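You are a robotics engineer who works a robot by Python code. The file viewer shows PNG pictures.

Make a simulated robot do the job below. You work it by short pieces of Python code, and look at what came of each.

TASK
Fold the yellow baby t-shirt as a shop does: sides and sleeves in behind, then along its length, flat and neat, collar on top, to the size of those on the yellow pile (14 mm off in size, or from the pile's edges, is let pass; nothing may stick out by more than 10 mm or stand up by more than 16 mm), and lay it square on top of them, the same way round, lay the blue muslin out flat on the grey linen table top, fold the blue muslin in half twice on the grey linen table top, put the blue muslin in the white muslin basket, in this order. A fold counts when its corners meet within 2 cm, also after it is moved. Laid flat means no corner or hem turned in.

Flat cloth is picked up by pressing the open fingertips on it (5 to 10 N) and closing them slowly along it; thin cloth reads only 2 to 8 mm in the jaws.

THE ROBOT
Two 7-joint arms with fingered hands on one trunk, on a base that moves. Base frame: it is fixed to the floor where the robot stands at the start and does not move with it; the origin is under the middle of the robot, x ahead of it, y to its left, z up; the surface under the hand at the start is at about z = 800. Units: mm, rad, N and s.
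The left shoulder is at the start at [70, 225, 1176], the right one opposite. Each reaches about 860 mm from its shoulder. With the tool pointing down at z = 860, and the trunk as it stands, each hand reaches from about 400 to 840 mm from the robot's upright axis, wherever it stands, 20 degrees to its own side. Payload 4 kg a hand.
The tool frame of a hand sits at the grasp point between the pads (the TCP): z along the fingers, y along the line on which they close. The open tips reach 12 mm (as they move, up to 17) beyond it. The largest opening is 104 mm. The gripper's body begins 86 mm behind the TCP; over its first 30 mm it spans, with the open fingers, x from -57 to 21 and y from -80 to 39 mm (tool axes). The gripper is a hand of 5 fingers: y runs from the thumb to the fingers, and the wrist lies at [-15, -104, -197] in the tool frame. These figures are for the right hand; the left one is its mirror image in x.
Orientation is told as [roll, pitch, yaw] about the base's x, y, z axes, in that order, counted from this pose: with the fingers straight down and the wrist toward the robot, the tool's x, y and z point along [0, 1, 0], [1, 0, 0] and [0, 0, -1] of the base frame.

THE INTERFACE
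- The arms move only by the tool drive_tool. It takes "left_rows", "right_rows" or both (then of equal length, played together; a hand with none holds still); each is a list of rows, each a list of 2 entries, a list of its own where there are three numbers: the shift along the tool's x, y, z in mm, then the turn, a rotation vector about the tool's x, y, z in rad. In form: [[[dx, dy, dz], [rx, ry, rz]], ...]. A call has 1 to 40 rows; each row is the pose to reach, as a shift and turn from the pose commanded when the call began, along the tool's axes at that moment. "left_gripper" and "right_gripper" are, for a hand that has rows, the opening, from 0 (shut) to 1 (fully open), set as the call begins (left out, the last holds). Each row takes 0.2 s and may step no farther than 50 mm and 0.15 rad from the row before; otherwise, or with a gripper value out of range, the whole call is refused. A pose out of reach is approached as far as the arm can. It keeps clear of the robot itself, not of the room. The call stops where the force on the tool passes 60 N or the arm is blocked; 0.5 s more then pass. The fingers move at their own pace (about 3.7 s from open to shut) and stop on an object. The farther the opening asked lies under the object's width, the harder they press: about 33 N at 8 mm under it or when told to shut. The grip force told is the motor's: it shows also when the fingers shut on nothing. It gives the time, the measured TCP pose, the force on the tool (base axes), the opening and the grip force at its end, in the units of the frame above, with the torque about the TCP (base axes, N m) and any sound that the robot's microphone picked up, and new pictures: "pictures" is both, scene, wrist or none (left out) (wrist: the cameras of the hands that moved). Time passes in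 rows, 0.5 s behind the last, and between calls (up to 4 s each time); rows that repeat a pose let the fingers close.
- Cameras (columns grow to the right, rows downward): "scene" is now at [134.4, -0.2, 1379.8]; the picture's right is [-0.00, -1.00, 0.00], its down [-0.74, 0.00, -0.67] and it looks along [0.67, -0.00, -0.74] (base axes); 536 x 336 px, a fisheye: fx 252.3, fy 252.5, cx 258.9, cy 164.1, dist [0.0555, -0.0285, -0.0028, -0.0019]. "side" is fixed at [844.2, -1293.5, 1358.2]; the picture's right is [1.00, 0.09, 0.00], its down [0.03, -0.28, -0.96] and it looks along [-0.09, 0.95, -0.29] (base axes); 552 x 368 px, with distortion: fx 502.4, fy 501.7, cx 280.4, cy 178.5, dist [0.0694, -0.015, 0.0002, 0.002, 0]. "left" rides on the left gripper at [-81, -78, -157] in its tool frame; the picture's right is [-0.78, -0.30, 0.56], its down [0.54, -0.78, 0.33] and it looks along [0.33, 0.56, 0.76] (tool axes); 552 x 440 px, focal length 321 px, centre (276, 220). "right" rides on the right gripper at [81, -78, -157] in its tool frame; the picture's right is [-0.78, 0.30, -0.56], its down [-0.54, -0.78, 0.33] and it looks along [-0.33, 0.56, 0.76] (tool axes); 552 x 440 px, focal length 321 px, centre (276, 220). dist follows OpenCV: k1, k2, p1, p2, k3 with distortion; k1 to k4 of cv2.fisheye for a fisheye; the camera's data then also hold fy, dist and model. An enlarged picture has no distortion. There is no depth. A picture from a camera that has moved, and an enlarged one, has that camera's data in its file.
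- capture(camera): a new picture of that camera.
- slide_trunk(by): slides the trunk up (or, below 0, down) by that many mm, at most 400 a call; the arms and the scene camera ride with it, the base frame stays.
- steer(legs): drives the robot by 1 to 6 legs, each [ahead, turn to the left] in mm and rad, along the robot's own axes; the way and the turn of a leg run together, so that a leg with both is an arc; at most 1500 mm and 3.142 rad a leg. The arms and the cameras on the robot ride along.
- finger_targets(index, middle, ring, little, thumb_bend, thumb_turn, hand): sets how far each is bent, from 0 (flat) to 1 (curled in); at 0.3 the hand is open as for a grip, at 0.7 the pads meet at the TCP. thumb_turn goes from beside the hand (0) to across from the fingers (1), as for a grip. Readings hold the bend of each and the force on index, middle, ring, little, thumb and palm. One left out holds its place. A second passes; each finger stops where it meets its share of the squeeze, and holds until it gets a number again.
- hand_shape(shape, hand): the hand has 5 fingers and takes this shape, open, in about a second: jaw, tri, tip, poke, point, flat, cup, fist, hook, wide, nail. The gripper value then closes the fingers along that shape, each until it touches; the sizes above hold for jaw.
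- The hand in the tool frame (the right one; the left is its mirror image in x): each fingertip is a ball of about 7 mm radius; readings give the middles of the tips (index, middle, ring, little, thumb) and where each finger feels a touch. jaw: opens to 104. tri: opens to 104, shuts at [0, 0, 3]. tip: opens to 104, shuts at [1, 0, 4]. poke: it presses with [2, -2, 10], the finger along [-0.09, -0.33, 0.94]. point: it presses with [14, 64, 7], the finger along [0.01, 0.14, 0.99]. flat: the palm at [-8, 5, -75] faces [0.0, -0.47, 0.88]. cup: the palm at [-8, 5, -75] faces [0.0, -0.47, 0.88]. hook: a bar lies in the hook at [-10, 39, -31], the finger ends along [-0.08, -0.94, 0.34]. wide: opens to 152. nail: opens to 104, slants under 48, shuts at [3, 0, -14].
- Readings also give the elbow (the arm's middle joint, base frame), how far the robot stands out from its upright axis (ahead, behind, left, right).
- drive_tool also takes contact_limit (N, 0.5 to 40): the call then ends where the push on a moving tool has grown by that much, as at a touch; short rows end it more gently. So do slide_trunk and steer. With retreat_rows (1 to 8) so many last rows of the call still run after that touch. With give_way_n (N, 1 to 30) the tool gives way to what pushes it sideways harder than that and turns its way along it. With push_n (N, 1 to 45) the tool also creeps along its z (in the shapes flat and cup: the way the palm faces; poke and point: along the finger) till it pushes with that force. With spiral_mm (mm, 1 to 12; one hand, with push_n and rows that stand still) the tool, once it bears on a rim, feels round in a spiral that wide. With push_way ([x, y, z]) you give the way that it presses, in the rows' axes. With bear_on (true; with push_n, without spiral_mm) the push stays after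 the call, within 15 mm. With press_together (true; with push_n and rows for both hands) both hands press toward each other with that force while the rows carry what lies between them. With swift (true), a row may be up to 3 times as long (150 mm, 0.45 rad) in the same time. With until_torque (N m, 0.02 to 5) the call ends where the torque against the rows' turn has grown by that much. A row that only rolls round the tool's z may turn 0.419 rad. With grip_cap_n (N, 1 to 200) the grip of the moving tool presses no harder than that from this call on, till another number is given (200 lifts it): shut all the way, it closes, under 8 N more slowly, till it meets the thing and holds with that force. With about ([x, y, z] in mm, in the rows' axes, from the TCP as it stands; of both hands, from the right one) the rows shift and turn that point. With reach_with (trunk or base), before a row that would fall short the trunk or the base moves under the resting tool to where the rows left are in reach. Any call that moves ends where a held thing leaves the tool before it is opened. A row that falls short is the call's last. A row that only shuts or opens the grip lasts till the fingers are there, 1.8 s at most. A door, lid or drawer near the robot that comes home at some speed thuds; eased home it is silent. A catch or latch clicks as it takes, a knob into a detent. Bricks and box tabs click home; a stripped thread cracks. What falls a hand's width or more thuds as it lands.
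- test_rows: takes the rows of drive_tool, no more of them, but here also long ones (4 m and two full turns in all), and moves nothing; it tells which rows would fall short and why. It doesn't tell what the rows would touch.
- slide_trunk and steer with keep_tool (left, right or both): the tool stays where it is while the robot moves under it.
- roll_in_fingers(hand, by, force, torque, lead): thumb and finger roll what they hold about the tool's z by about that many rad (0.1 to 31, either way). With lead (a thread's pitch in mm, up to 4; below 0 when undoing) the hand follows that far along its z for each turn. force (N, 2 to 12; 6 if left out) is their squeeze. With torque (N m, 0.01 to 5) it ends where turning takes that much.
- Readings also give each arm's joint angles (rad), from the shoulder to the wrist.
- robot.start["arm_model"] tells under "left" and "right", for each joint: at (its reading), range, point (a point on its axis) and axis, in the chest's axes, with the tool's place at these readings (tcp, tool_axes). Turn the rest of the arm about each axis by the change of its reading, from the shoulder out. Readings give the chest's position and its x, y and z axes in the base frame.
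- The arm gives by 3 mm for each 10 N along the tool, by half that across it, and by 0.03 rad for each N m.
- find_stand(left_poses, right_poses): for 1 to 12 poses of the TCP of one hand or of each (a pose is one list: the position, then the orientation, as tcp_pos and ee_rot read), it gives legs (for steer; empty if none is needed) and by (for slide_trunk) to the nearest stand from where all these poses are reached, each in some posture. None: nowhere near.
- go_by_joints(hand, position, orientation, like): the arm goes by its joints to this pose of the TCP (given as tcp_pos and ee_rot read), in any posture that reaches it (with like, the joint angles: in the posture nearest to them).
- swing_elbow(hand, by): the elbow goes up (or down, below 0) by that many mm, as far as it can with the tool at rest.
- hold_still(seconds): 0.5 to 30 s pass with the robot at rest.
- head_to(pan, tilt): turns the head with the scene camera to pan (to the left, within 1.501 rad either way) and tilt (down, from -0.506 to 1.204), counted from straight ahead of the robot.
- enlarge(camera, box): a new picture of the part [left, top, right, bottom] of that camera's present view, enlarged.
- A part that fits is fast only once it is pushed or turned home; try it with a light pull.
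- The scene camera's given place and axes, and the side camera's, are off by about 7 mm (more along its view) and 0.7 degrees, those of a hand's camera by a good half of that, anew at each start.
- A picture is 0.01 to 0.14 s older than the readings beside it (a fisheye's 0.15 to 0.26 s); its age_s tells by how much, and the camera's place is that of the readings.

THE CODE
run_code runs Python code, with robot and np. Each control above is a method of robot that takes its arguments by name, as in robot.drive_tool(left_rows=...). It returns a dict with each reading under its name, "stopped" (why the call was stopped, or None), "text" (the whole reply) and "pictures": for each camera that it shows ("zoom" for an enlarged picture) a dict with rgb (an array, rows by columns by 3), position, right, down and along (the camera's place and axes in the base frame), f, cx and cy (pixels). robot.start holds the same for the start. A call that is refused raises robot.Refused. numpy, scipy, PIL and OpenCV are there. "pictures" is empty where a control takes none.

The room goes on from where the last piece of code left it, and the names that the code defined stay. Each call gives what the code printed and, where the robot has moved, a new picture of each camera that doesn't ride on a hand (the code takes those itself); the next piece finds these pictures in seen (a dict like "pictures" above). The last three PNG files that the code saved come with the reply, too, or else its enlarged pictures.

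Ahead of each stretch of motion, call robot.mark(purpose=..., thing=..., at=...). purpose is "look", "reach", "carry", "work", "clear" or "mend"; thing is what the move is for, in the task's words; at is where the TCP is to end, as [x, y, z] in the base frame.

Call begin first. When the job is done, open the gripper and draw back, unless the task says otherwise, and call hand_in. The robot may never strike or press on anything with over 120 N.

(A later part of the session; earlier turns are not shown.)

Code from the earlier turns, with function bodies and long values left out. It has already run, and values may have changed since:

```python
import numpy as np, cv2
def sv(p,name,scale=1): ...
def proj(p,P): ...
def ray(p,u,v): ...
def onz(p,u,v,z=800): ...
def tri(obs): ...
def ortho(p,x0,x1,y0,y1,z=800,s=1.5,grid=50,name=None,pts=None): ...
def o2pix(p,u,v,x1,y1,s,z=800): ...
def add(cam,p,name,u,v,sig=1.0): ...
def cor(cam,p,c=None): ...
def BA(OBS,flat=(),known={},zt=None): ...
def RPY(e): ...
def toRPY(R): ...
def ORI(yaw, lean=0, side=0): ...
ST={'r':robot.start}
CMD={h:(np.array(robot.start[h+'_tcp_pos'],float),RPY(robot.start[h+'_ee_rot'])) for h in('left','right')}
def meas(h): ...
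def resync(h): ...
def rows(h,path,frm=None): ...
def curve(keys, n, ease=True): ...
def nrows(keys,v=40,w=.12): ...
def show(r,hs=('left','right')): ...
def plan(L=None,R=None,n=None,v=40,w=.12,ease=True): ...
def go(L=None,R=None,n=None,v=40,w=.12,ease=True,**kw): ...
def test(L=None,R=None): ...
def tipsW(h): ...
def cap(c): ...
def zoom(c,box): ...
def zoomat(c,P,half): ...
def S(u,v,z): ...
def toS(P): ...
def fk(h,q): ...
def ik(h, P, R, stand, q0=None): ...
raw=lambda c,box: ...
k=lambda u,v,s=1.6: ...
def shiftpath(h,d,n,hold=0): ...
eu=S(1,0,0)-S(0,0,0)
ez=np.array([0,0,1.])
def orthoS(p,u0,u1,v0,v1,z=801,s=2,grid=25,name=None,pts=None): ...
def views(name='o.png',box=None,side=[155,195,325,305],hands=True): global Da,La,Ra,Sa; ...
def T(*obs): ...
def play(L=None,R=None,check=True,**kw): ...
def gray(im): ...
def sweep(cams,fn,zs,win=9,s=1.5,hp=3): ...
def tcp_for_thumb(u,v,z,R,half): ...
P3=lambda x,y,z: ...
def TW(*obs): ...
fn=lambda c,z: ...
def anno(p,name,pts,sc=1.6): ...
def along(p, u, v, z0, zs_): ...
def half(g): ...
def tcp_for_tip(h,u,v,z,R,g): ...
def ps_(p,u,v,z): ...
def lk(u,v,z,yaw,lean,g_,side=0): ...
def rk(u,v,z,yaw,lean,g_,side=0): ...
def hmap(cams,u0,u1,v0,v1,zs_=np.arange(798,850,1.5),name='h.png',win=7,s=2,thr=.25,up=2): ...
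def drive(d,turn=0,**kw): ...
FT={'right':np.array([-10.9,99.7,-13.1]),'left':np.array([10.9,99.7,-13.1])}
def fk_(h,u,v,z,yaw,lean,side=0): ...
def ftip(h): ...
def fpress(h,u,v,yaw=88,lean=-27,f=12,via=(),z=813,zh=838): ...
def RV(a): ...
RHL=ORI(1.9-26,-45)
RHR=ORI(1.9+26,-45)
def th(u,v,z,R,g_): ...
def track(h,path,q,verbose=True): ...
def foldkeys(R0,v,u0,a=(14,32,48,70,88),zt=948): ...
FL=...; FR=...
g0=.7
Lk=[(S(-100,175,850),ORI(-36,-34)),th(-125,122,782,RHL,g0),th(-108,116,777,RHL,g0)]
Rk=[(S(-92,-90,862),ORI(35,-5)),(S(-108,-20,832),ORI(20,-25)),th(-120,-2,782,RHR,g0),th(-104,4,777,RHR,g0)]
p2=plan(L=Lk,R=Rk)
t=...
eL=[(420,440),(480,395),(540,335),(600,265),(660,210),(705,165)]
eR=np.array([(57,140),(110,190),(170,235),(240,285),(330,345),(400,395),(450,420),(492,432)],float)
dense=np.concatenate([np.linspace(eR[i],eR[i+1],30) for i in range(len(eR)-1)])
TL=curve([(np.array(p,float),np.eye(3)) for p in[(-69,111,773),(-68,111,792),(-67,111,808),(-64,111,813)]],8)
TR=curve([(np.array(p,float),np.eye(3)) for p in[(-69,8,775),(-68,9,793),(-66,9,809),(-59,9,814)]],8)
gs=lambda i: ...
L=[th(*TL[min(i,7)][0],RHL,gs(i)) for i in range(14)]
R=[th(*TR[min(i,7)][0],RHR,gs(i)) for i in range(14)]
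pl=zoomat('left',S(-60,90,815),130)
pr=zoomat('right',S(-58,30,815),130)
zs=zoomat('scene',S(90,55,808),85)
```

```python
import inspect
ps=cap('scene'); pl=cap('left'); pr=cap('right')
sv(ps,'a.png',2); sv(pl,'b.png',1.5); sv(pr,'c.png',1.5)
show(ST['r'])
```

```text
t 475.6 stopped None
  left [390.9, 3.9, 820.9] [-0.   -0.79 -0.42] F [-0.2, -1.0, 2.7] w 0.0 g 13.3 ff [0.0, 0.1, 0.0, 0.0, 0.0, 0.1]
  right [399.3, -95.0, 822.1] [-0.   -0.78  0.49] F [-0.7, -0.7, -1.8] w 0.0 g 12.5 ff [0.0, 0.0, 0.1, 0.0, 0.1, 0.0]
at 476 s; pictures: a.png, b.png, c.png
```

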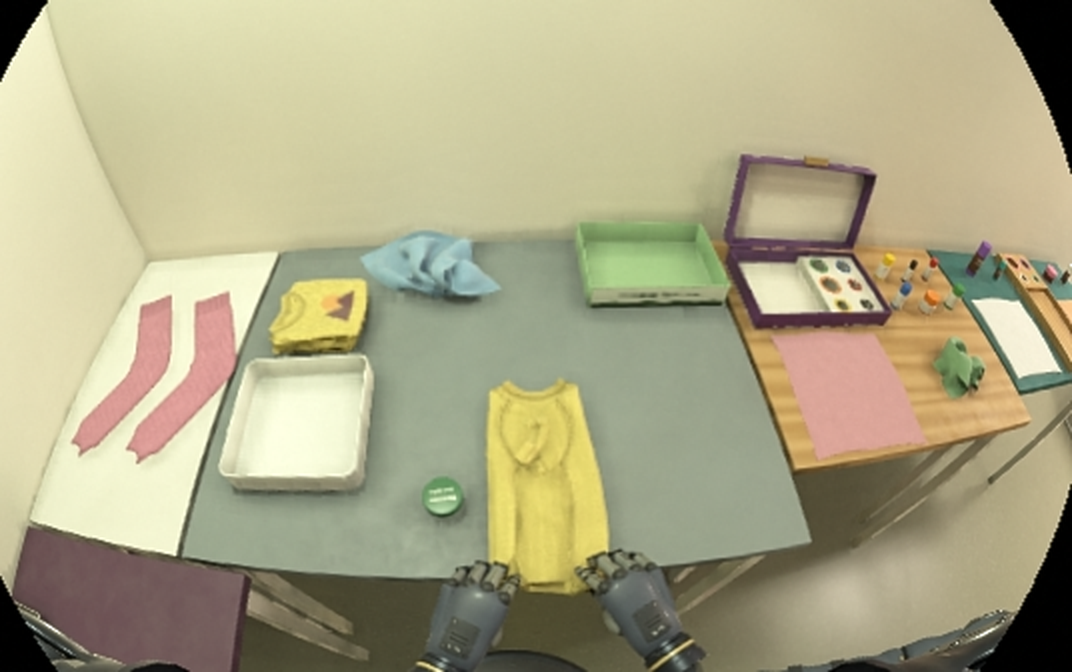

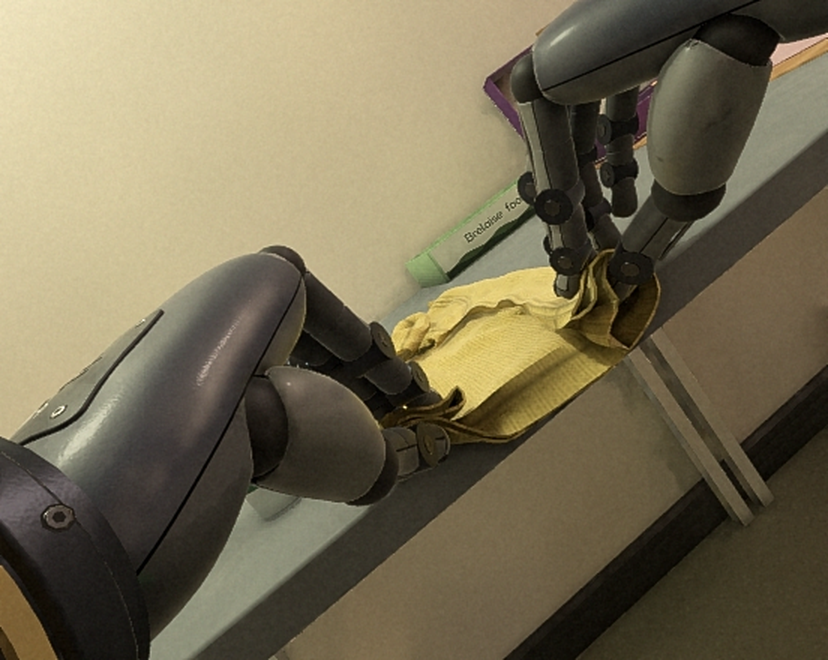

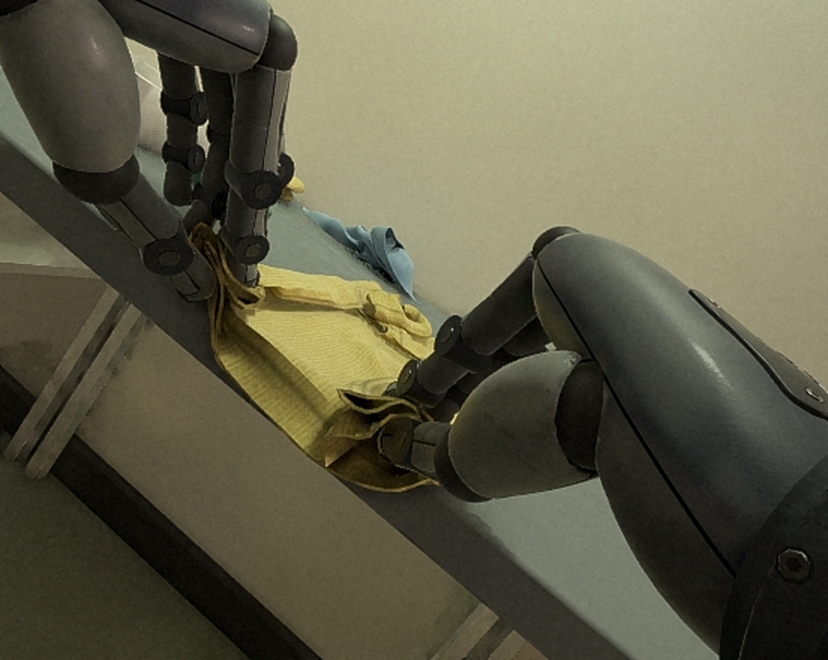

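```python
KL=foldkeys(RHL,108,-61); KR=foldkeys(RHR,12,-55)
KL[0]=CMD['left']; KR[0]=CMD['right']
FL=curve(KL,22); FR=curve(KR,22)
test(FL,FR)
for i,(a,b) in enumerate(zip(FL,FR)): print(i,np.round([*toS(a[0]),a[0][2]]),np.round([*toS(b[0]),b[0][2]]))
```

```text
every row is in reach
left fingertips at the last pose, as now bent (base frame): [[667.0, 4.0, 835.0], [665.0, 19.0, 830.0], [666.0, 37.0, 827.0], [675.0, 53.0, 828.0], [656.0, 14.0, 843.0]]
right fingertips at the last pose, as now bent (base frame): [[668.0, -76.0, 838.0], [668.0, -92.0, 829.0], [671.0, -108.0, 827.0], [682.0, -125.0, 826.0], [658.0, -87.0, 843.0]]
0 [-57. 109. 830.] [-52.  11. 831.]
1 [-52. 109. 842.] [-47.  11. 843.]
2 [-46. 109. 855.] [-40.  11. 856.]
3 [-38. 108. 869.] [-32.  12. 869.]
4 [-29. 108. 883.] [-23.  12. 883.]
5 [-17. 108. 897.] [-11.  12. 897.]
6 [ -3. 108. 911.] [  3.  12. 911.]
7 [ 12. 108. 923.] [ 19.  12. 923.]
8 [ 30. 108. 933.] [ 35.  12. 933.]
9 [ 49. 108. 940.] [ 53.  12. 940.]
10 [ 70. 108. 946.] [ 71.  12. 946.]
11 [ 90. 108. 948.] [ 89.  12. 948.]
12 [109. 108. 944.] [109.  12. 944.]
13 [128. 108. 937.] [128.  12. 937.]
14 [146. 108. 928.] [146.  12. 928.]
15 [161. 108. 918.] [161.  12. 918.]
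16 [175. 108. 907.] [175.  12. 907.]
17 [186. 108. 893.] [186.  12. 893.]
18 [196. 108. 877.] [196.  12. 877.]
19 [204. 108. 863.] [204.  12. 863.]
20 [210. 108. 849.] [210.  12. 849.]
21 [215. 108. 838.] [215.  12. 838.]
at 476 s; pictures: scene, side
```

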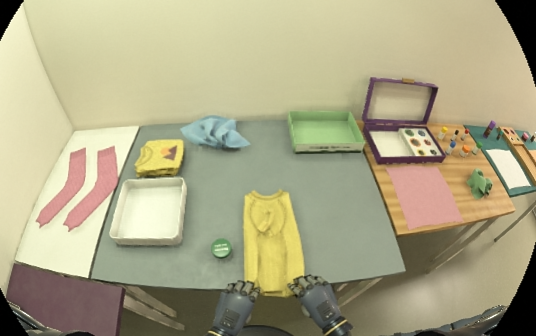

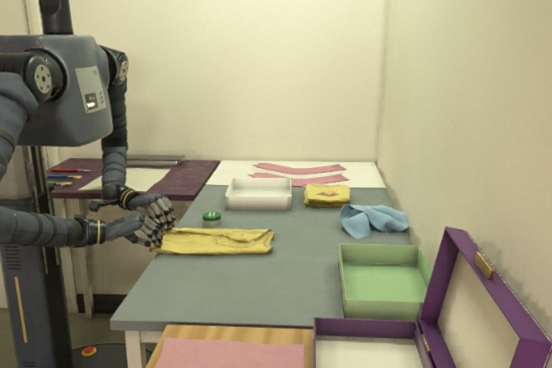

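```python
robot.mark(purpose='work',thing='yellow baby t-shirt: fold along its length',at=[float(x) for x in FL[-1][0]])
r=play(FL[:19],FR[:19]); show(r)
ps=cap('scene'); pl=cap('left'); pr=cap('right')
z1=zoomat('side',S(150,60,850),70); sv(z1,'a.png'); sv(pl,'b.png',1.5); sv(pr,'c.png',1.5)
```

```text
t 481.6 stopped None
  left [647.6, 10.8, 878.0] [-0.53  0.53 -0.34] F [-1.1, 0.9, -1.0] w 0.0 g 13.3 ff [0.0, 0.0, 0.0, 0.0, 0.1, 0.0]
  right [650.8, -84.7, 877.6] [0.53 0.53 0.4 ] F [0.5, -0.7, -0.3] w 0.0 g 12.9 ff [0.0, 0.0, 0.0, 0.0, 0.0, 0.0]
t 481.6 stopped None
  left [647.6, 10.8, 878.0] [-0.53  0.53 -0.34] F [-1.1, 0.9, -1.0] w 0.0 g 13.3 ff [0.0, 0.0, 0.0, 0.0, 0.1, 0.0]
  right [650.8, -84.7, 877.6] [0.53 0.53 0.4 ] F [0.5, -0.7, -0.3] w 0.0 g 12.9 ff [0.0, 0.0, 0.0, 0.0, 0.0, 0.0]
at 482 s; pictures: scene, side, a.png, b.png, c.png
```

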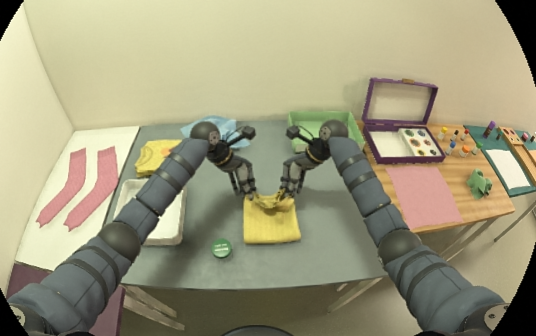

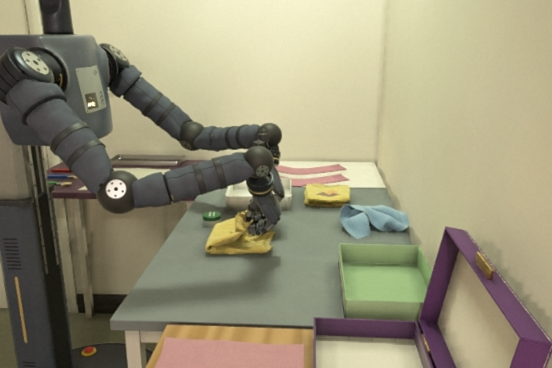

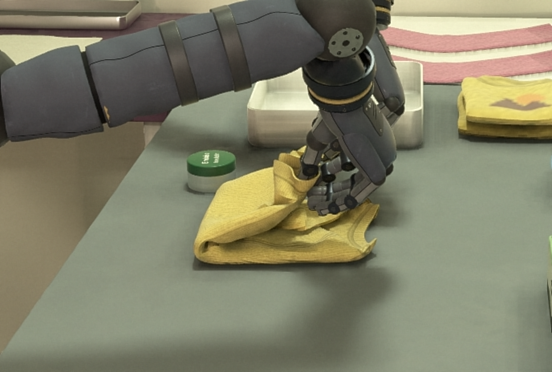

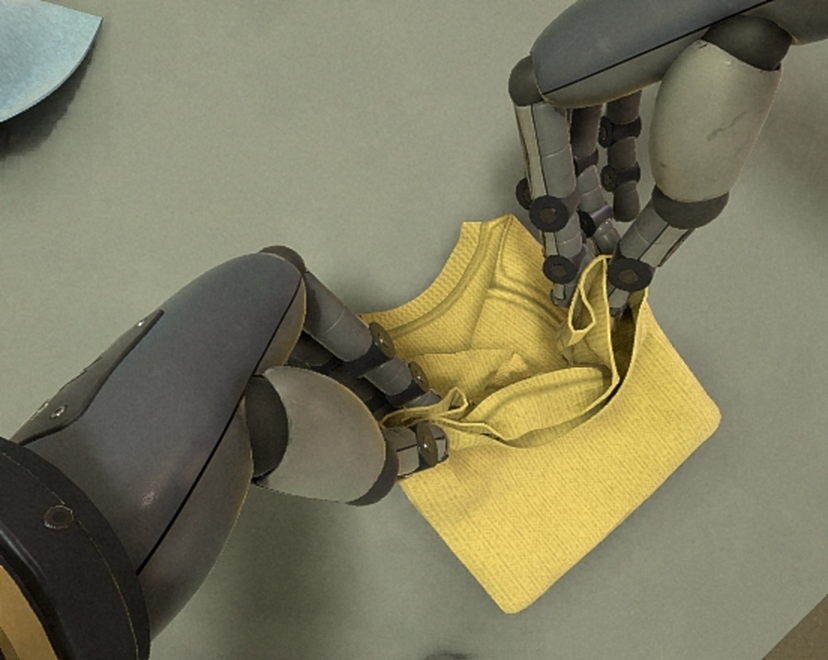

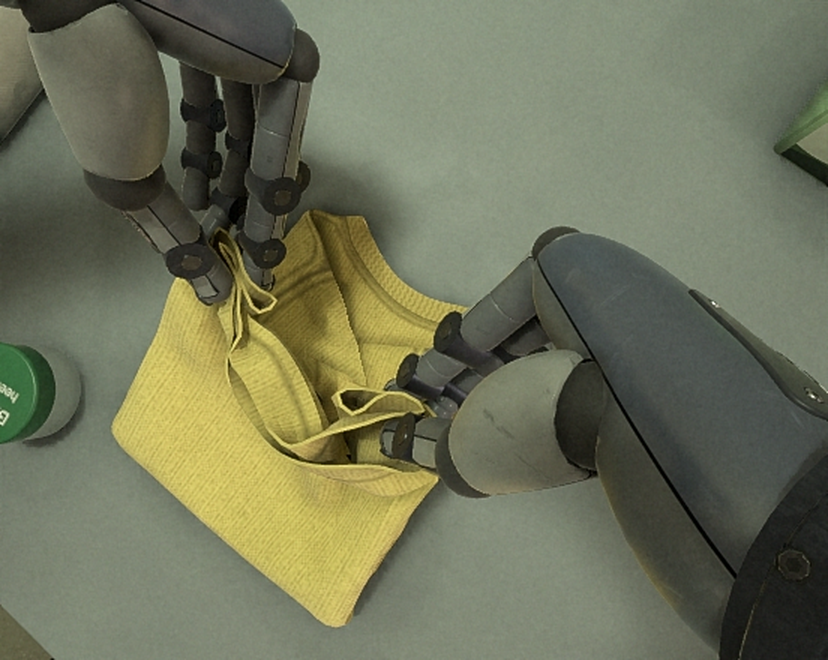

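```python
print('fold L corner',T((pl,512,612,1.5),(pr,113,432,1.5)))
print('fold R corner',T((pl,720,418,1.5),(pr,341,625,1.5)))
for nm,p,uv in [('collar R tip',pl,(464,222)),('R shoulder pt',pl,(512,215)),('collar L tip',pr,(358,217)),('L sh',pr,(308,210))]:
    X=onz(p,*k(uv[0],uv[1],1.5),806); print(nm,np.round(toS(X)))
print('hem mid outer',T((pl,525,447,1.5),(pr,290,460,1.5)))
orthoS(ps,30,300,-70,190,z=812,s=3,name='a.png')
zs=zoomat('scene',S(150,60,820),50); sv(zs,'b.png')
orthoS(zs,30,300,-70,190,z=812,s=3,name='a.png')
```

```text
fold L corner (array([ 79.2, 130.7, 823.4]), array([0.3, 0.3]))
fold R corner (array([ 79.3, -25.8, 816.6]), array([1.6, 1.6]))
collar R tip [256.  14.]
R shoulder pt [242. -11.]
collar L tip [253. 106.]
L sh [238. 132.]
hem mid outer (array([107. ,  59.5, 741.8]), array([5.9, 5.9]))
at 482 s; pictures: b.png, a.png
```

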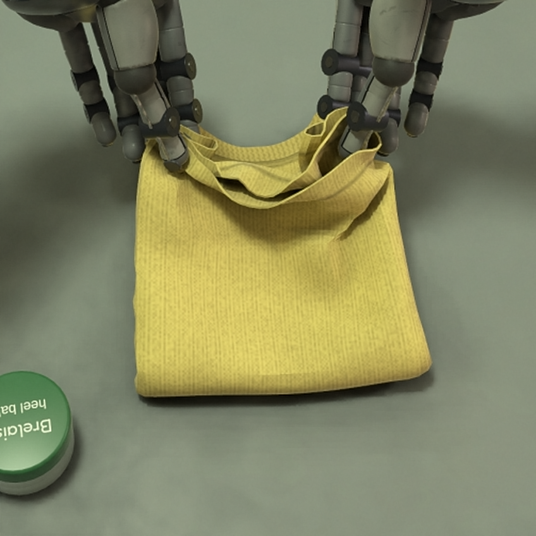

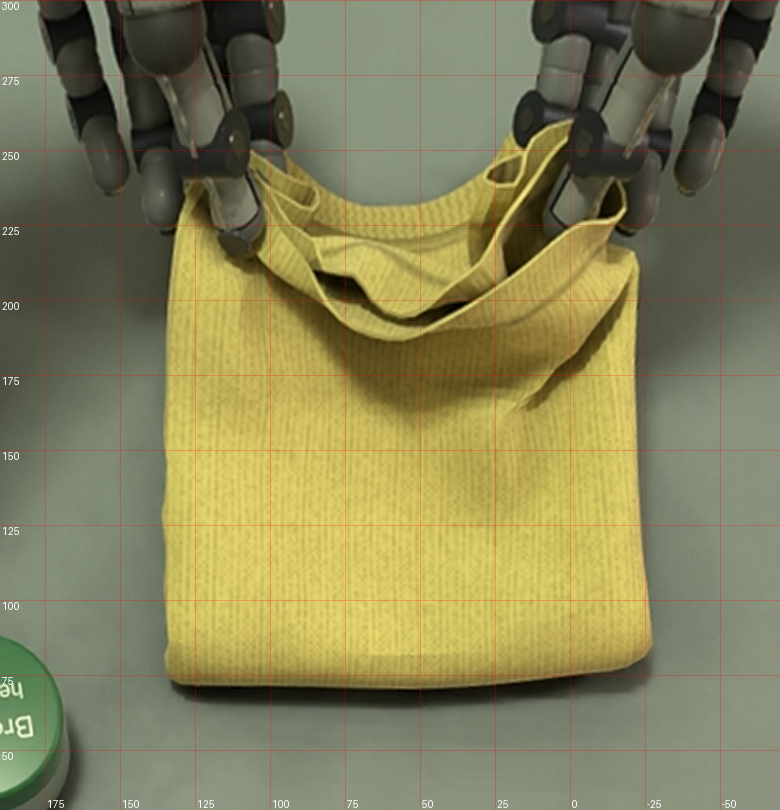

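```python
RL2=RV(90)@RHL; RR2=RV(90)@RHR
pl_=plan(L=[(S(211,111,852),RV(84)@RHL),(S(219,112,834),RL2)],R=[(S(211,8,852),RV(84)@RHR),(S(219,6,834),RR2)],n=5)
r=play(**pl_); show(r)
ps=cap('scene'); pl=cap('left'); pr=cap('right')
zs=zoomat('scene',S(150,60,820),50)
orthoS(zs,30,300,-70,190,z=815,s=3,name='a.png'); sv(pl,'b.png',1.5); sv(pr,'c.png',1.5)
```

```text
t 483.9 stopped None
  left [671.1, 16.1, 835.0] [-0.6   0.68 -0.38] F [-1.4, 0.5, 0.2] w 0.0 g 12.8 ff [0.0, 0.0, 0.0, 0.0, 0.0, 0.1]
  right [674.2, -89.9, 834.3] [0.6  0.69 0.44] F [0.4, -0.6, 0.4] w 0.0 g 12.7 ff [0.1, 0.1, 0.0, 0.1, 0.0, 0.0]
t 483.9 stopped None
  left [671.1, 16.1, 835.0] [-0.6   0.68 -0.38] F [-1.4, 0.5, 0.2] w 0.0 g 12.8 ff [0.0, 0.0, 0.0, 0.0, 0.0, 0.1]
  right [674.2, -89.9, 834.3] [0.6  0.69 0.44] F [0.4, -0.6, 0.4] w 0.0 g 12.7 ff [0.1, 0.1, 0.0, 0.1, 0.0, 0.0]
at 486 s; pictures: scene, side, a.png, b.png, c.png
```

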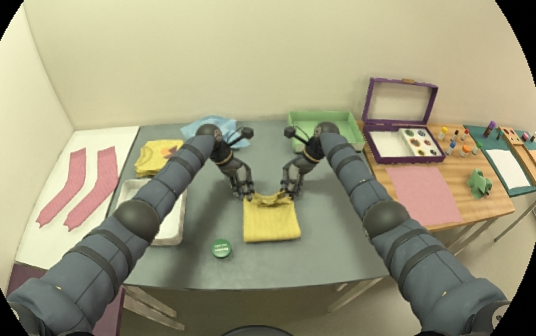

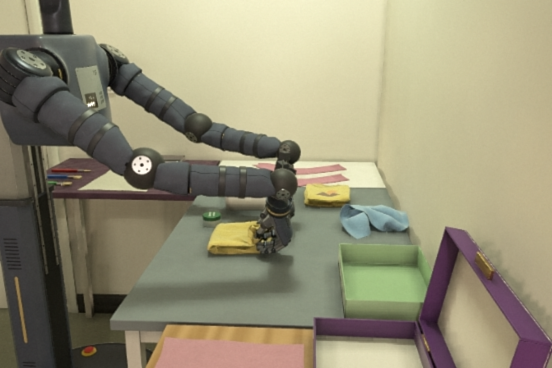

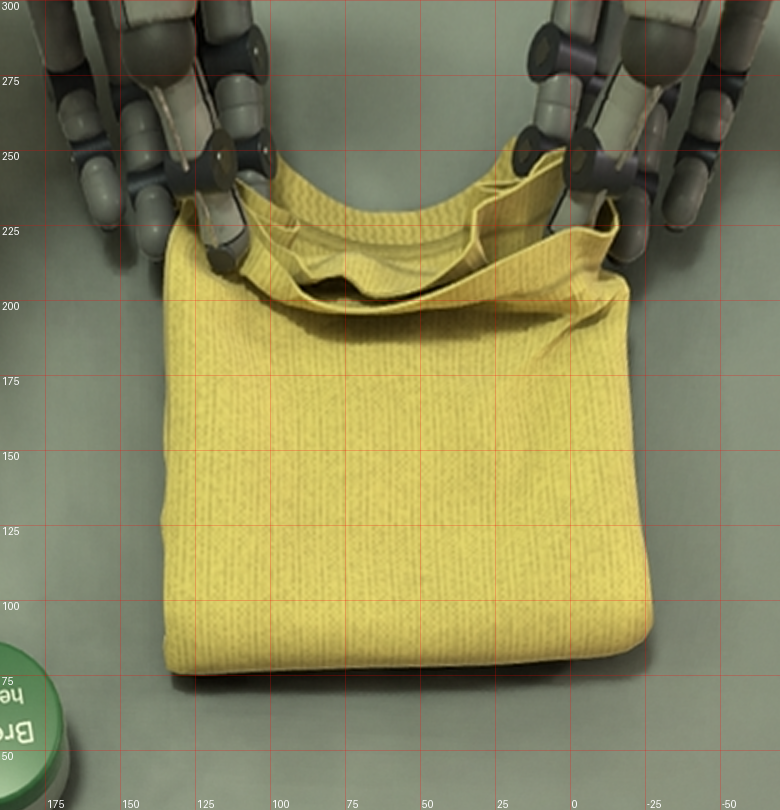

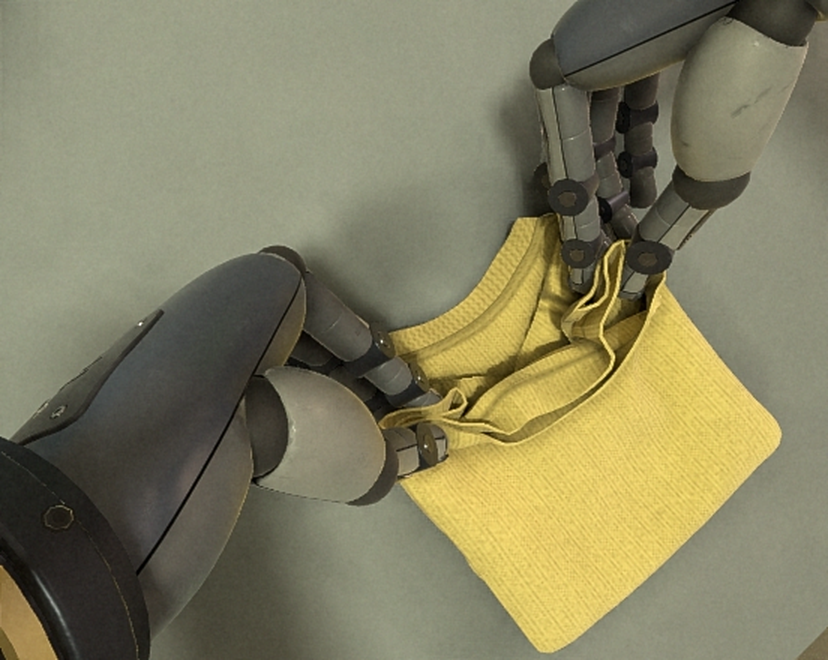

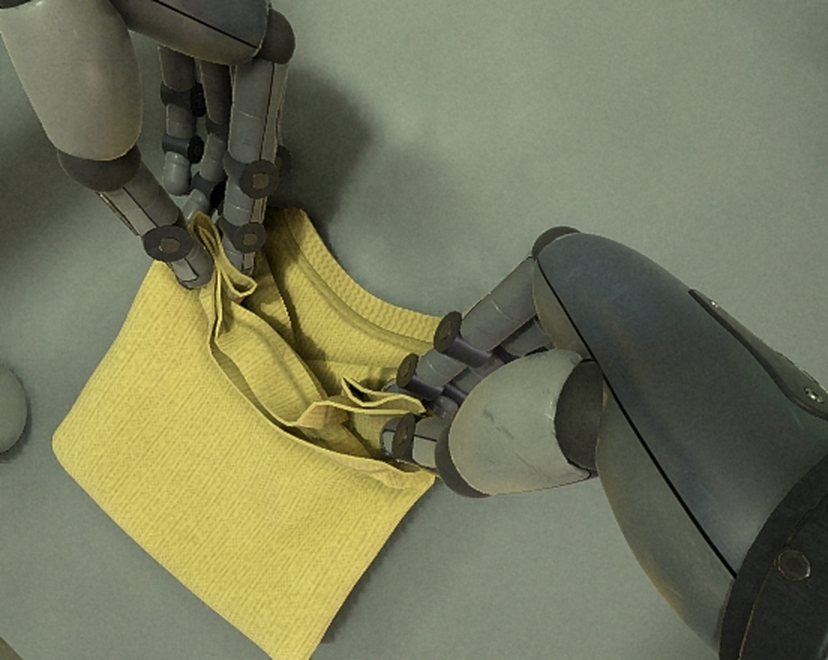

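```python
for a in (90,80,72):
    pl_=plan(L=[(S(240,113,842),RV((90+a)/2)@RHL),(S(262,116,856),RV(a)@RHL),(S(266,125,900),RV(a-15)@RHL)],R=[(S(240,5,842),RV((90+a)/2)@RHR),(S(262,2,856),RV(a)@RHR),(S(266,-5,900),RV(a-15)@RHR)],n=8)
    print(a); test(**pl_)
```

```text
90
left hand would fall short: row 3 (row 3: the arm is stretched; short by 11.0 mm and 0.0 rad; another posture of the arm reaches the last pose; with reach_with the robot looks for a place from which the rows are in reach)
right hand would fall short: row 3 (row 3: the arm is stretched; short by 14.0 mm and 0.0 rad; another posture of the arm reaches the last pose; with reach_with the robot looks for a place from which the rows are in reach)
left fingertips at the last pose, as now bent (base frame): [[719.0, 23.0, 897.0], [717.0, 38.0, 892.0], [719.0, 56.0, 890.0], [728.0, 72.0, 892.0], [706.0, 32.0, 903.0]]
right fingertips at the last pose, as now bent (base frame): [[721.0, -90.0, 898.0], [722.0, -106.0, 891.0], [725.0, -123.0, 889.0], [736.0, -140.0, 891.0], [710.0, -102.0, 902.0]]
80
every row is in reach
left fingertips at the last pose, as now bent (base frame): [[719.0, 23.0, 897.0], [719.0, 38.0, 892.0], [721.0, 56.0, 890.0], [729.0, 72.0, 895.0], [706.0, 32.0, 901.0]]
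right fingertips at the last pose, as now bent (base frame): [[721.0, -90.0, 898.0], [723.0, -106.0, 892.0], [727.0, -123.0, 890.0], [737.0, -140.0, 893.0], [710.0, -102.0, 900.0]]
72
every row is in reach
left fingertips at the last pose, as now bent (base frame): [[720.0, 23.0, 898.0], [720.0, 38.0, 892.0], [722.0, 56.0, 891.0], [730.0, 72.0, 897.0], [706.0, 32.0, 899.0]]
right fingertips at the last pose, as now bent (base frame): [[722.0, -90.0, 898.0], [725.0, -106.0, 892.0], [729.0, -123.0, 891.0], [738.0, -140.0, 895.0], [710.0, -102.0, 898.0]]
at 486 s; pictures: scene, side
```

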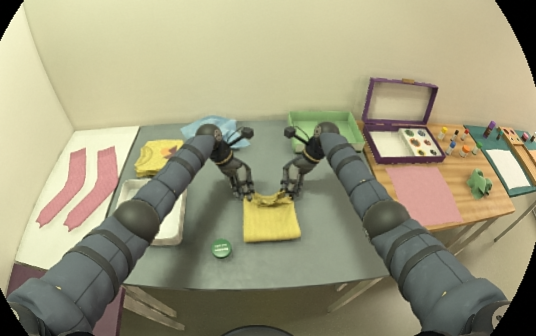

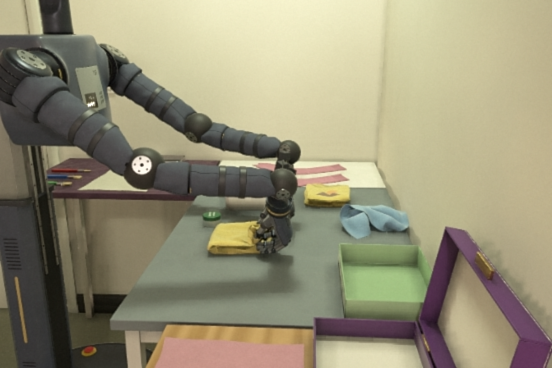

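```python
robot.mark(purpose='clear',thing='yellow baby t-shirt: let go of the hem',at=[float(x) for x in S(266,125,900)])
r=play(L=shiftpath('left',2*eu+2*ez,3),R=shiftpath('right',1*eu+2*ez,3),lg=0.16,rg=0.16); show(r)
a=80
pl_=plan(L=[(S(240,113,841),RV((90+a)/2)@RHL),(S(262,116,854),RV(a)@RHL),(S(266,125,900),RV(a-15)@RHL)],R=[(S(240,5,842),RV((90+a)/2)@RHR),(S(262,2,855),RV(a)@RHR),(S(266,-5,900),RV(a-15)@RHR)],n=9)
r=play(**pl_,lg=0.2,rg=0.2); show(r)
ps=cap('scene'); pl=cap('left'); pr=cap('right')
zs=zoomat('scene',S(150,60,820),50)
orthoS(zs,30,300,-70,190,z=815,s=3,name='a.png'); sv(pl,'b.png',1.5); sv(zoomat('side',S(160,60,820),50),'c.png',1.5)
```

```text
t 487.1 stopped None
  left [672.9, 16.2, 836.4] [-0.6   0.68 -0.38] F [-1.3, 1.0, -0.3] w 16.8 g 0.0 ff [0.0, 0.0, 0.0, 0.1, 0.1, 0.0]
  right [674.7, -89.6, 836.0] [0.6  0.69 0.44] F [0.6, -0.3, 0.6] w 16.8 g 0.0 ff [0.1, 0.0, 0.0, 0.0, 0.0, 0.0]
t 487.1 stopped None
  left [672.9, 16.2, 836.4] [-0.6   0.68 -0.38] F [-1.3, 1.0, -0.3] w 16.8 g 0.0 ff [0.0, 0.0, 0.0, 0.1, 0.1, 0.0]
  right [674.7, -89.6, 836.0] [0.6  0.69 0.44] F [0.6, -0.3, 0.6] w 16.8 g 0.0 ff [0.1, 0.0, 0.0, 0.0, 0.0, 0.0]
t 489.6 stopped None
  left [717.4, 30.4, 901.2] [-0.43  0.28 -0.29] F [-0.6, 0.9, -0.4] w 19.9 g 0.0 ff [0.0, 0.1, 0.1, 0.0, 0.1, 0.0]
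  right [721.0, -99.3, 900.2] [0.42 0.28 0.36] F [0.9, -1.4, 0.5] w 19.9 g 0.0 ff [0.1, 0.1, 0.1, 0.0, 0.0, 0.0]
t 489.6 stopped None
  left [717.4, 30.4, 901.2] [-0.43  0.28 -0.29] F [-0.6, 0.9, -0.4] w 19.9 g 0.0 ff [0.0, 0.1, 0.1, 0.0, 0.1, 0.0]
  right [721.0, -99.3, 900.2] [0.42 0.28 0.36] F [0.9, -1.4, 0.5] w 19.9 g 0.0 ff [0.1, 0.1, 0.1, 0.0, 0.0, 0.0]
at 490 s; pictures: scene, side, a.png, b.png, c.png
```

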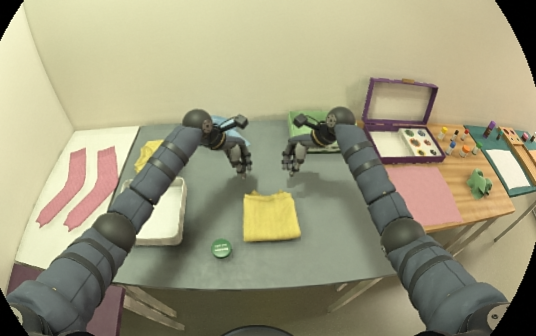

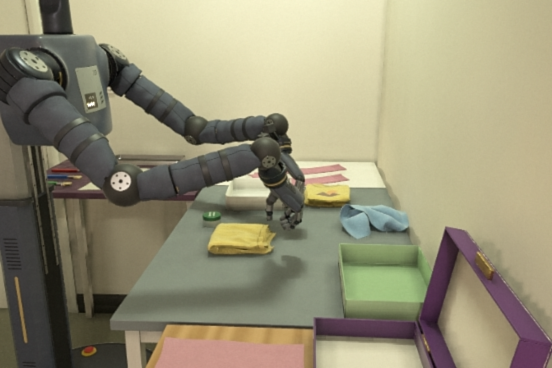

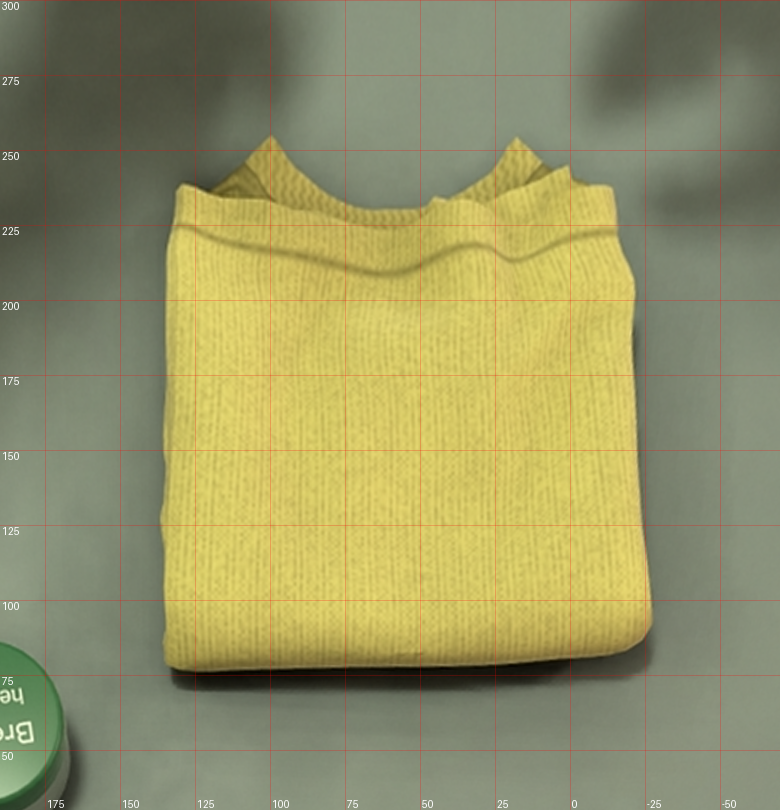

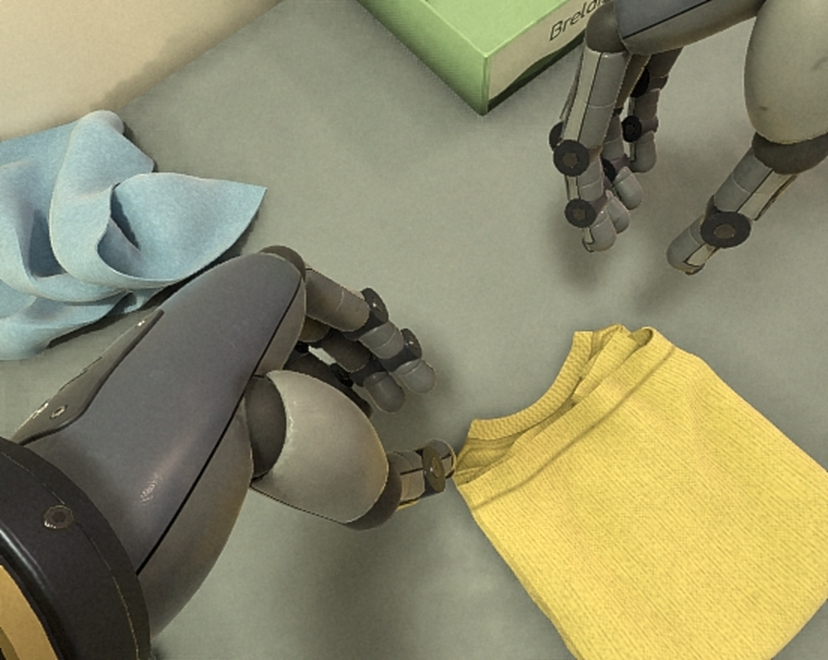

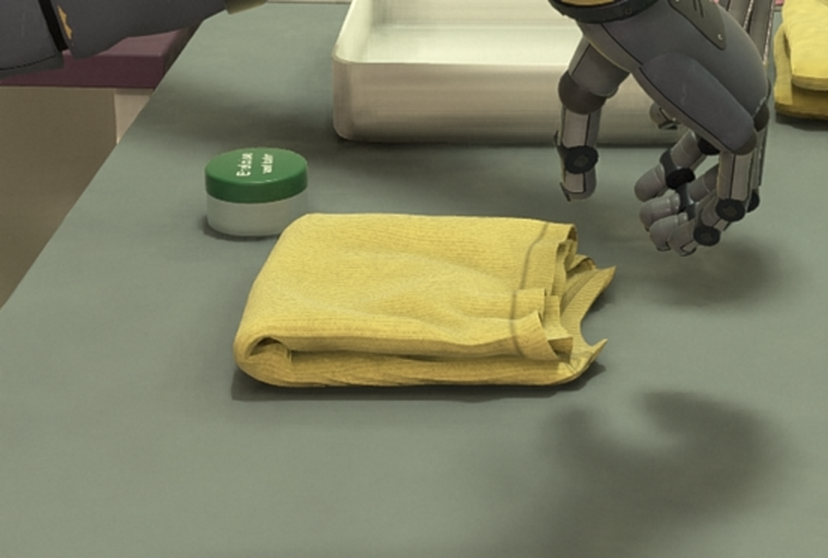

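```python
print(FT, ST['r']['robot x, y, heading'])
print([l for l in ST['r']['text'].split('\n') if 'stands out' in l or 'ahead' in l])
Lpark=(S(20,190,960),ORI(-25,-25))
pl_=plan(L=[(S(200,160,960),ORI(-25,5)),Lpark],R=[(S(235,-5,925),ORI(55,-5)),fk_('right',205,128,870,90,-27),fk_('right',205,128,834,90,-27)],v=35)
test(**pl_); print(len(pl_['L']))
for P,Rm in [(S(-62,55,815),ORI(1.9,-45)),(S(-62,55,815),ORI(1.9,-35)),(S(-110,55,815),ORI(1.9,-40))]:
    print(ik('left',P,Rm) if False else '', end='')
    test(L=curve([CMD['left'],Lpark,(P,Rm)],20))
```

```text
{'right': array([-10.2, 105.5, -20.5]), 'left': array([ 10.2, 105.5, -20.5])} [97.5, 0.9, 0.002]
['stands out: [700.0, 270.0, 360.0, 360.0]']
left hand would fall short: row 18, 19 (row 18: joint 4 at its end (1 is at the shoulder); short by 11.0 mm and 0.017 rad; the last pose is in reach with the trunk moved by 50.0 mm; with reach_with the robot looks for a place from which the rows are in reach)
left fingertips at the last pose, as now bent (base frame): [[482.0, 75.0, 964.0], [489.0, 90.0, 964.0], [496.0, 106.0, 968.0], [499.0, 121.0, 980.0], [456.0, 94.0, 950.0]]
right fingertips at the last pose, as now bent (base frame): [[640.0, -36.0, 772.0], [657.0, -35.0, 773.0], [673.0, -37.0, 776.0], [689.0, -40.0, 788.0], [646.0, -68.0, 757.0]]
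19
left hand would fall short: row 10, 11, 12, 13, 14 (row 10: joint 4 at its end (1 is at the shoulder); short by 8.0 mm and 0.035 rad; another posture of the arm reaches the last pose; with reach_with the robot looks for a place from which the rows are in reach)
left fingertips at the last pose, as now bent (base frame): [[407.0, -56.0, 825.0], [406.0, -39.0, 825.0], [404.0, -22.0, 828.0], [396.0, -7.0, 838.0], [381.0, -51.0, 801.0]]
left hand would fall short: row 10, 11, 12, 13, 14, 15, 16, 17, 18 (row 10: joint 4 at its end (1 is at the shoulder); short by 8.0 mm and 0.035 rad; another posture of the arm reaches the last pose; with reach_with the robot looks for a place from which the rows are in reach)
left fingertips at the last pose, as now bent (base frame): [[408.0, -56.0, 822.0], [408.0, -39.0, 822.0], [406.0, -22.0, 826.0], [400.0, -7.0, 837.0], [379.0, -51.0, 803.0]]
left hand would fall short: row 10, 11, 12, 13, 14, 15, 16, 17, 18, 19, 20 (row 10: joint 4 at its end (1 is at the shoulder); short by 13.0 mm and 0.052 rad; another posture of the arm reaches the last pose; with reach_with the robot looks for a place from which the rows are in reach)
left fingertips at the last pose, as now bent (base frame): [[360.0, -57.0, 823.0], [359.0, -40.0, 823.0], [357.0, -23.0, 827.0], [350.0, -9.0, 838.0], [332.0, -52.0, 802.0]]
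at 490 s; pictures: scene, side
```

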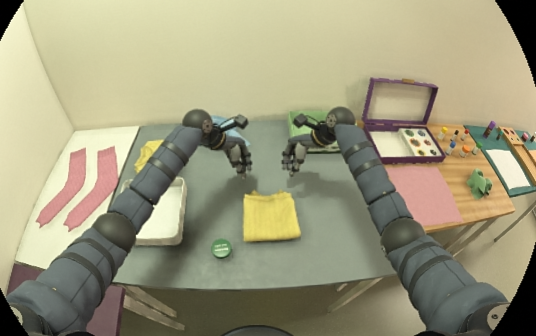

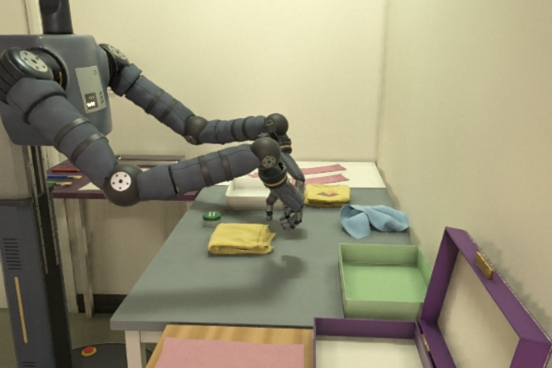

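```python
robot.mark(purpose='work',thing='yellow baby t-shirt: press the fold flat',at=[float(x) for x in fk_('right',200,128,822,90,-27)[0]])
r=robot.hand_shape(shape='flat',hand='right'); ST['r']=r
Lpark=(S(50,215,895),ORI(-20,-25))
pl_=plan(L=[(S(200,180,925),ORI(-22,5)),Lpark],R=[(S(235,-5,925),ORI(55,-5)),fk_('right',198,128,870,90,-27),fk_('right',198,128,834,90,-27)],v=35)
r=play(**pl_,lg=0.55); show(r)
r=play(R=shiftpath('right',[0,0,0],4),push_n=14); show(r); print(tipsW('right').round())
sv(zoomat('side',S(160,60,820),60),'c.png',1.5)
zs=zoomat('scene',S(150,60,820),55)
orthoS(zs,30,300,-70,190,z=815,s=3,name='a.png')
```

```text
t 494.8 stopped None
  left [498.9, 113.7, 895.9] [ 0.   -0.44 -0.35] F [1.4, -1.6, 2.7] w 57.0 g 0.1 ff [0.0, 0.0, 0.1, 0.0, 0.0, 0.0]
  right [638.8, -52.8, 768.6] [ 0.   -0.47  1.57] F [0.1, -1.7, -0.1] w 95.9 g 0.1 ff [0.0, 0.1, 0.0, 0.0, 0.0, 0.0]
t 494.8 stopped None
  left [498.9, 113.7, 895.9] [ 0.   -0.44 -0.35] F [1.4, -1.6, 2.7] w 57.0 g 0.1 ff [0.0, 0.0, 0.1, 0.0, 0.0, 0.0]
  right [638.8, -52.8, 768.6] [ 0.   -0.47  1.57] F [0.1, -1.7, -0.1] w 95.9 g 0.1 ff [0.0, 0.1, 0.0, 0.0, 0.0, 0.0]
t 496.2 stopped None
  right [639.1, -53.2, 749.7] [ 0.   -0.48  1.57] F [0.1, -2.2, 5.5] w 0.0 g 0.1 ff [0.0, 0.0, 0.0, 0.0, 0.0, 0.0]
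t 496.2 stopped None
  left [498.4, 113.7, 896.0] [ 0.   -0.44 -0.35] F [1.3, -1.5, 2.7] w 57.0 g 0.0 ff [0.1, 0.0, 0.0, 0.0, 0.0, 0.0]
  right [639.1, -53.2, 749.7] [ 0.   -0.48  1.57] F [0.1, -2.2, 5.5] w 0.0 g 0.1 ff [0.0, 0.0, 0.0, 0.0, 0.0, 0.0]
[[627.  21. 816.]
 [648.  32. 816.]
 [672.  23. 816.]
 [695.  -2. 816.]
 [597. -26. 819.]]
at 496 s; pictures: scene, side, c.png, a.png
```

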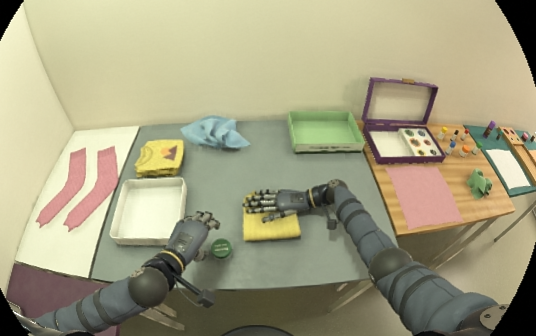

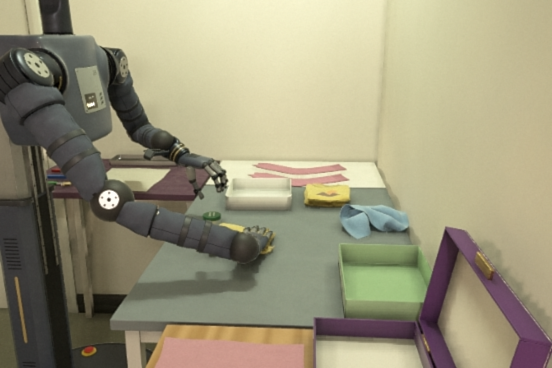

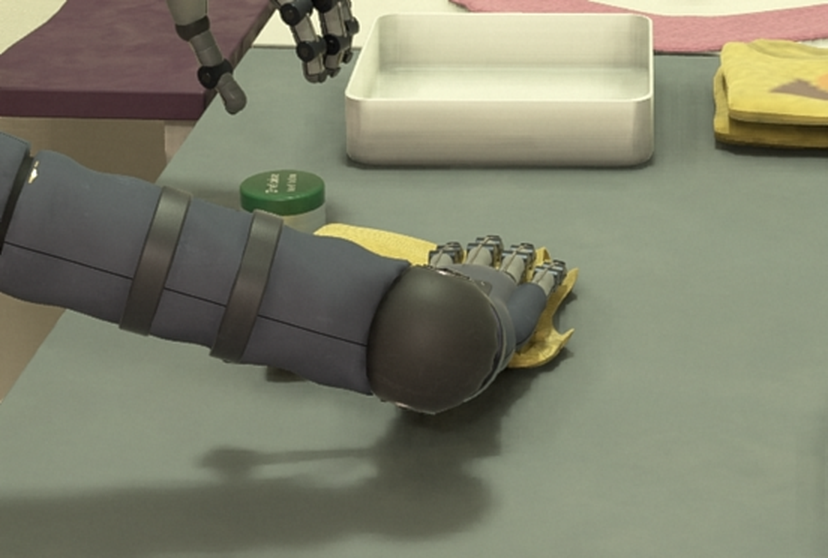

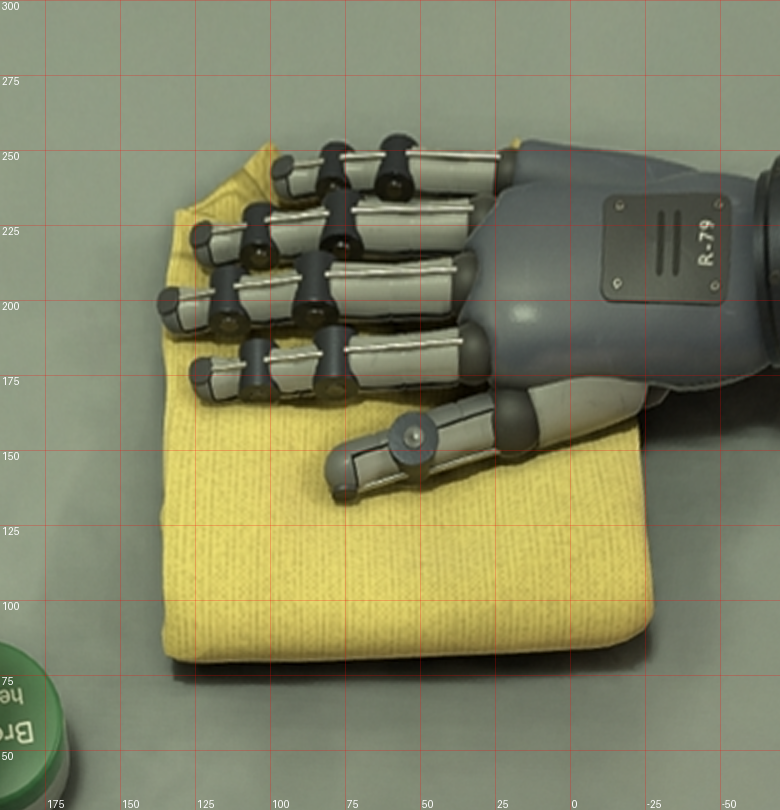

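```python
r=go(R=[fk_('right',196,128,846,90,-27),fk_('right',155,128,856,90,-27),fk_('right',114,128,846,90,-27),fk_('right',114,128,824,90,-27)],v=30)
r=play(R=shiftpath('right',[0,0,0],6),push_n=16); show(r,('right',)); print(tipsW('right').round())
print(CMD['right'][0],meas('right')[0])
test(R=shiftpath('right',-168*eu+2.5*ez,10))
zs=zoomat('scene',S(150,60,820),55)
orthoS(zs,30,300,-70,190,z=815,s=3,name='a.png')
```

```text
t 498.3 stopped None
  right [555.6, -57.0, 756.1] [ 0.   -0.47  1.57] F [-0.2, -2.3, -0.5] w 0.0 g 0.1 ff [0.0, 0.0, 0.0, 0.1, 0.0, 0.0]
t 500.1 stopped None
  right [556.6, -56.7, 745.5] [-0.01 -0.48  1.58] F [-0.9, -1.5, 14.7] w 0.0 g 0.0 ff [0.1, 0.0, 0.1, 0.0, 0.0, 0.0]
t 500.1 stopped None
  right [556.6, -56.7, 745.5] [-0.01 -0.48  1.58] F [-0.9, -1.5, 14.7] w 0.0 g 0.0 ff [0.1, 0.0, 0.1, 0.0, 0.0, 0.0]
[[544.  17. 816.]
 [567.  28. 813.]
 [589.  19. 814.]
 [612.  -7. 813.]
 [515. -28. 813.]]
[556.75880669 -55.51597533 741.47541868] [556.6 -56.7 745.5]
every row is in reach
right fingertips at the last pose, as now bent (base frame): [[375.0, 12.0, 808.0], [398.0, 23.0, 807.0], [420.0, 14.0, 808.0], [442.0, -12.0, 809.0], [347.0, -34.0, 809.0]]
at 500 s; pictures: scene, side, a.png
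```

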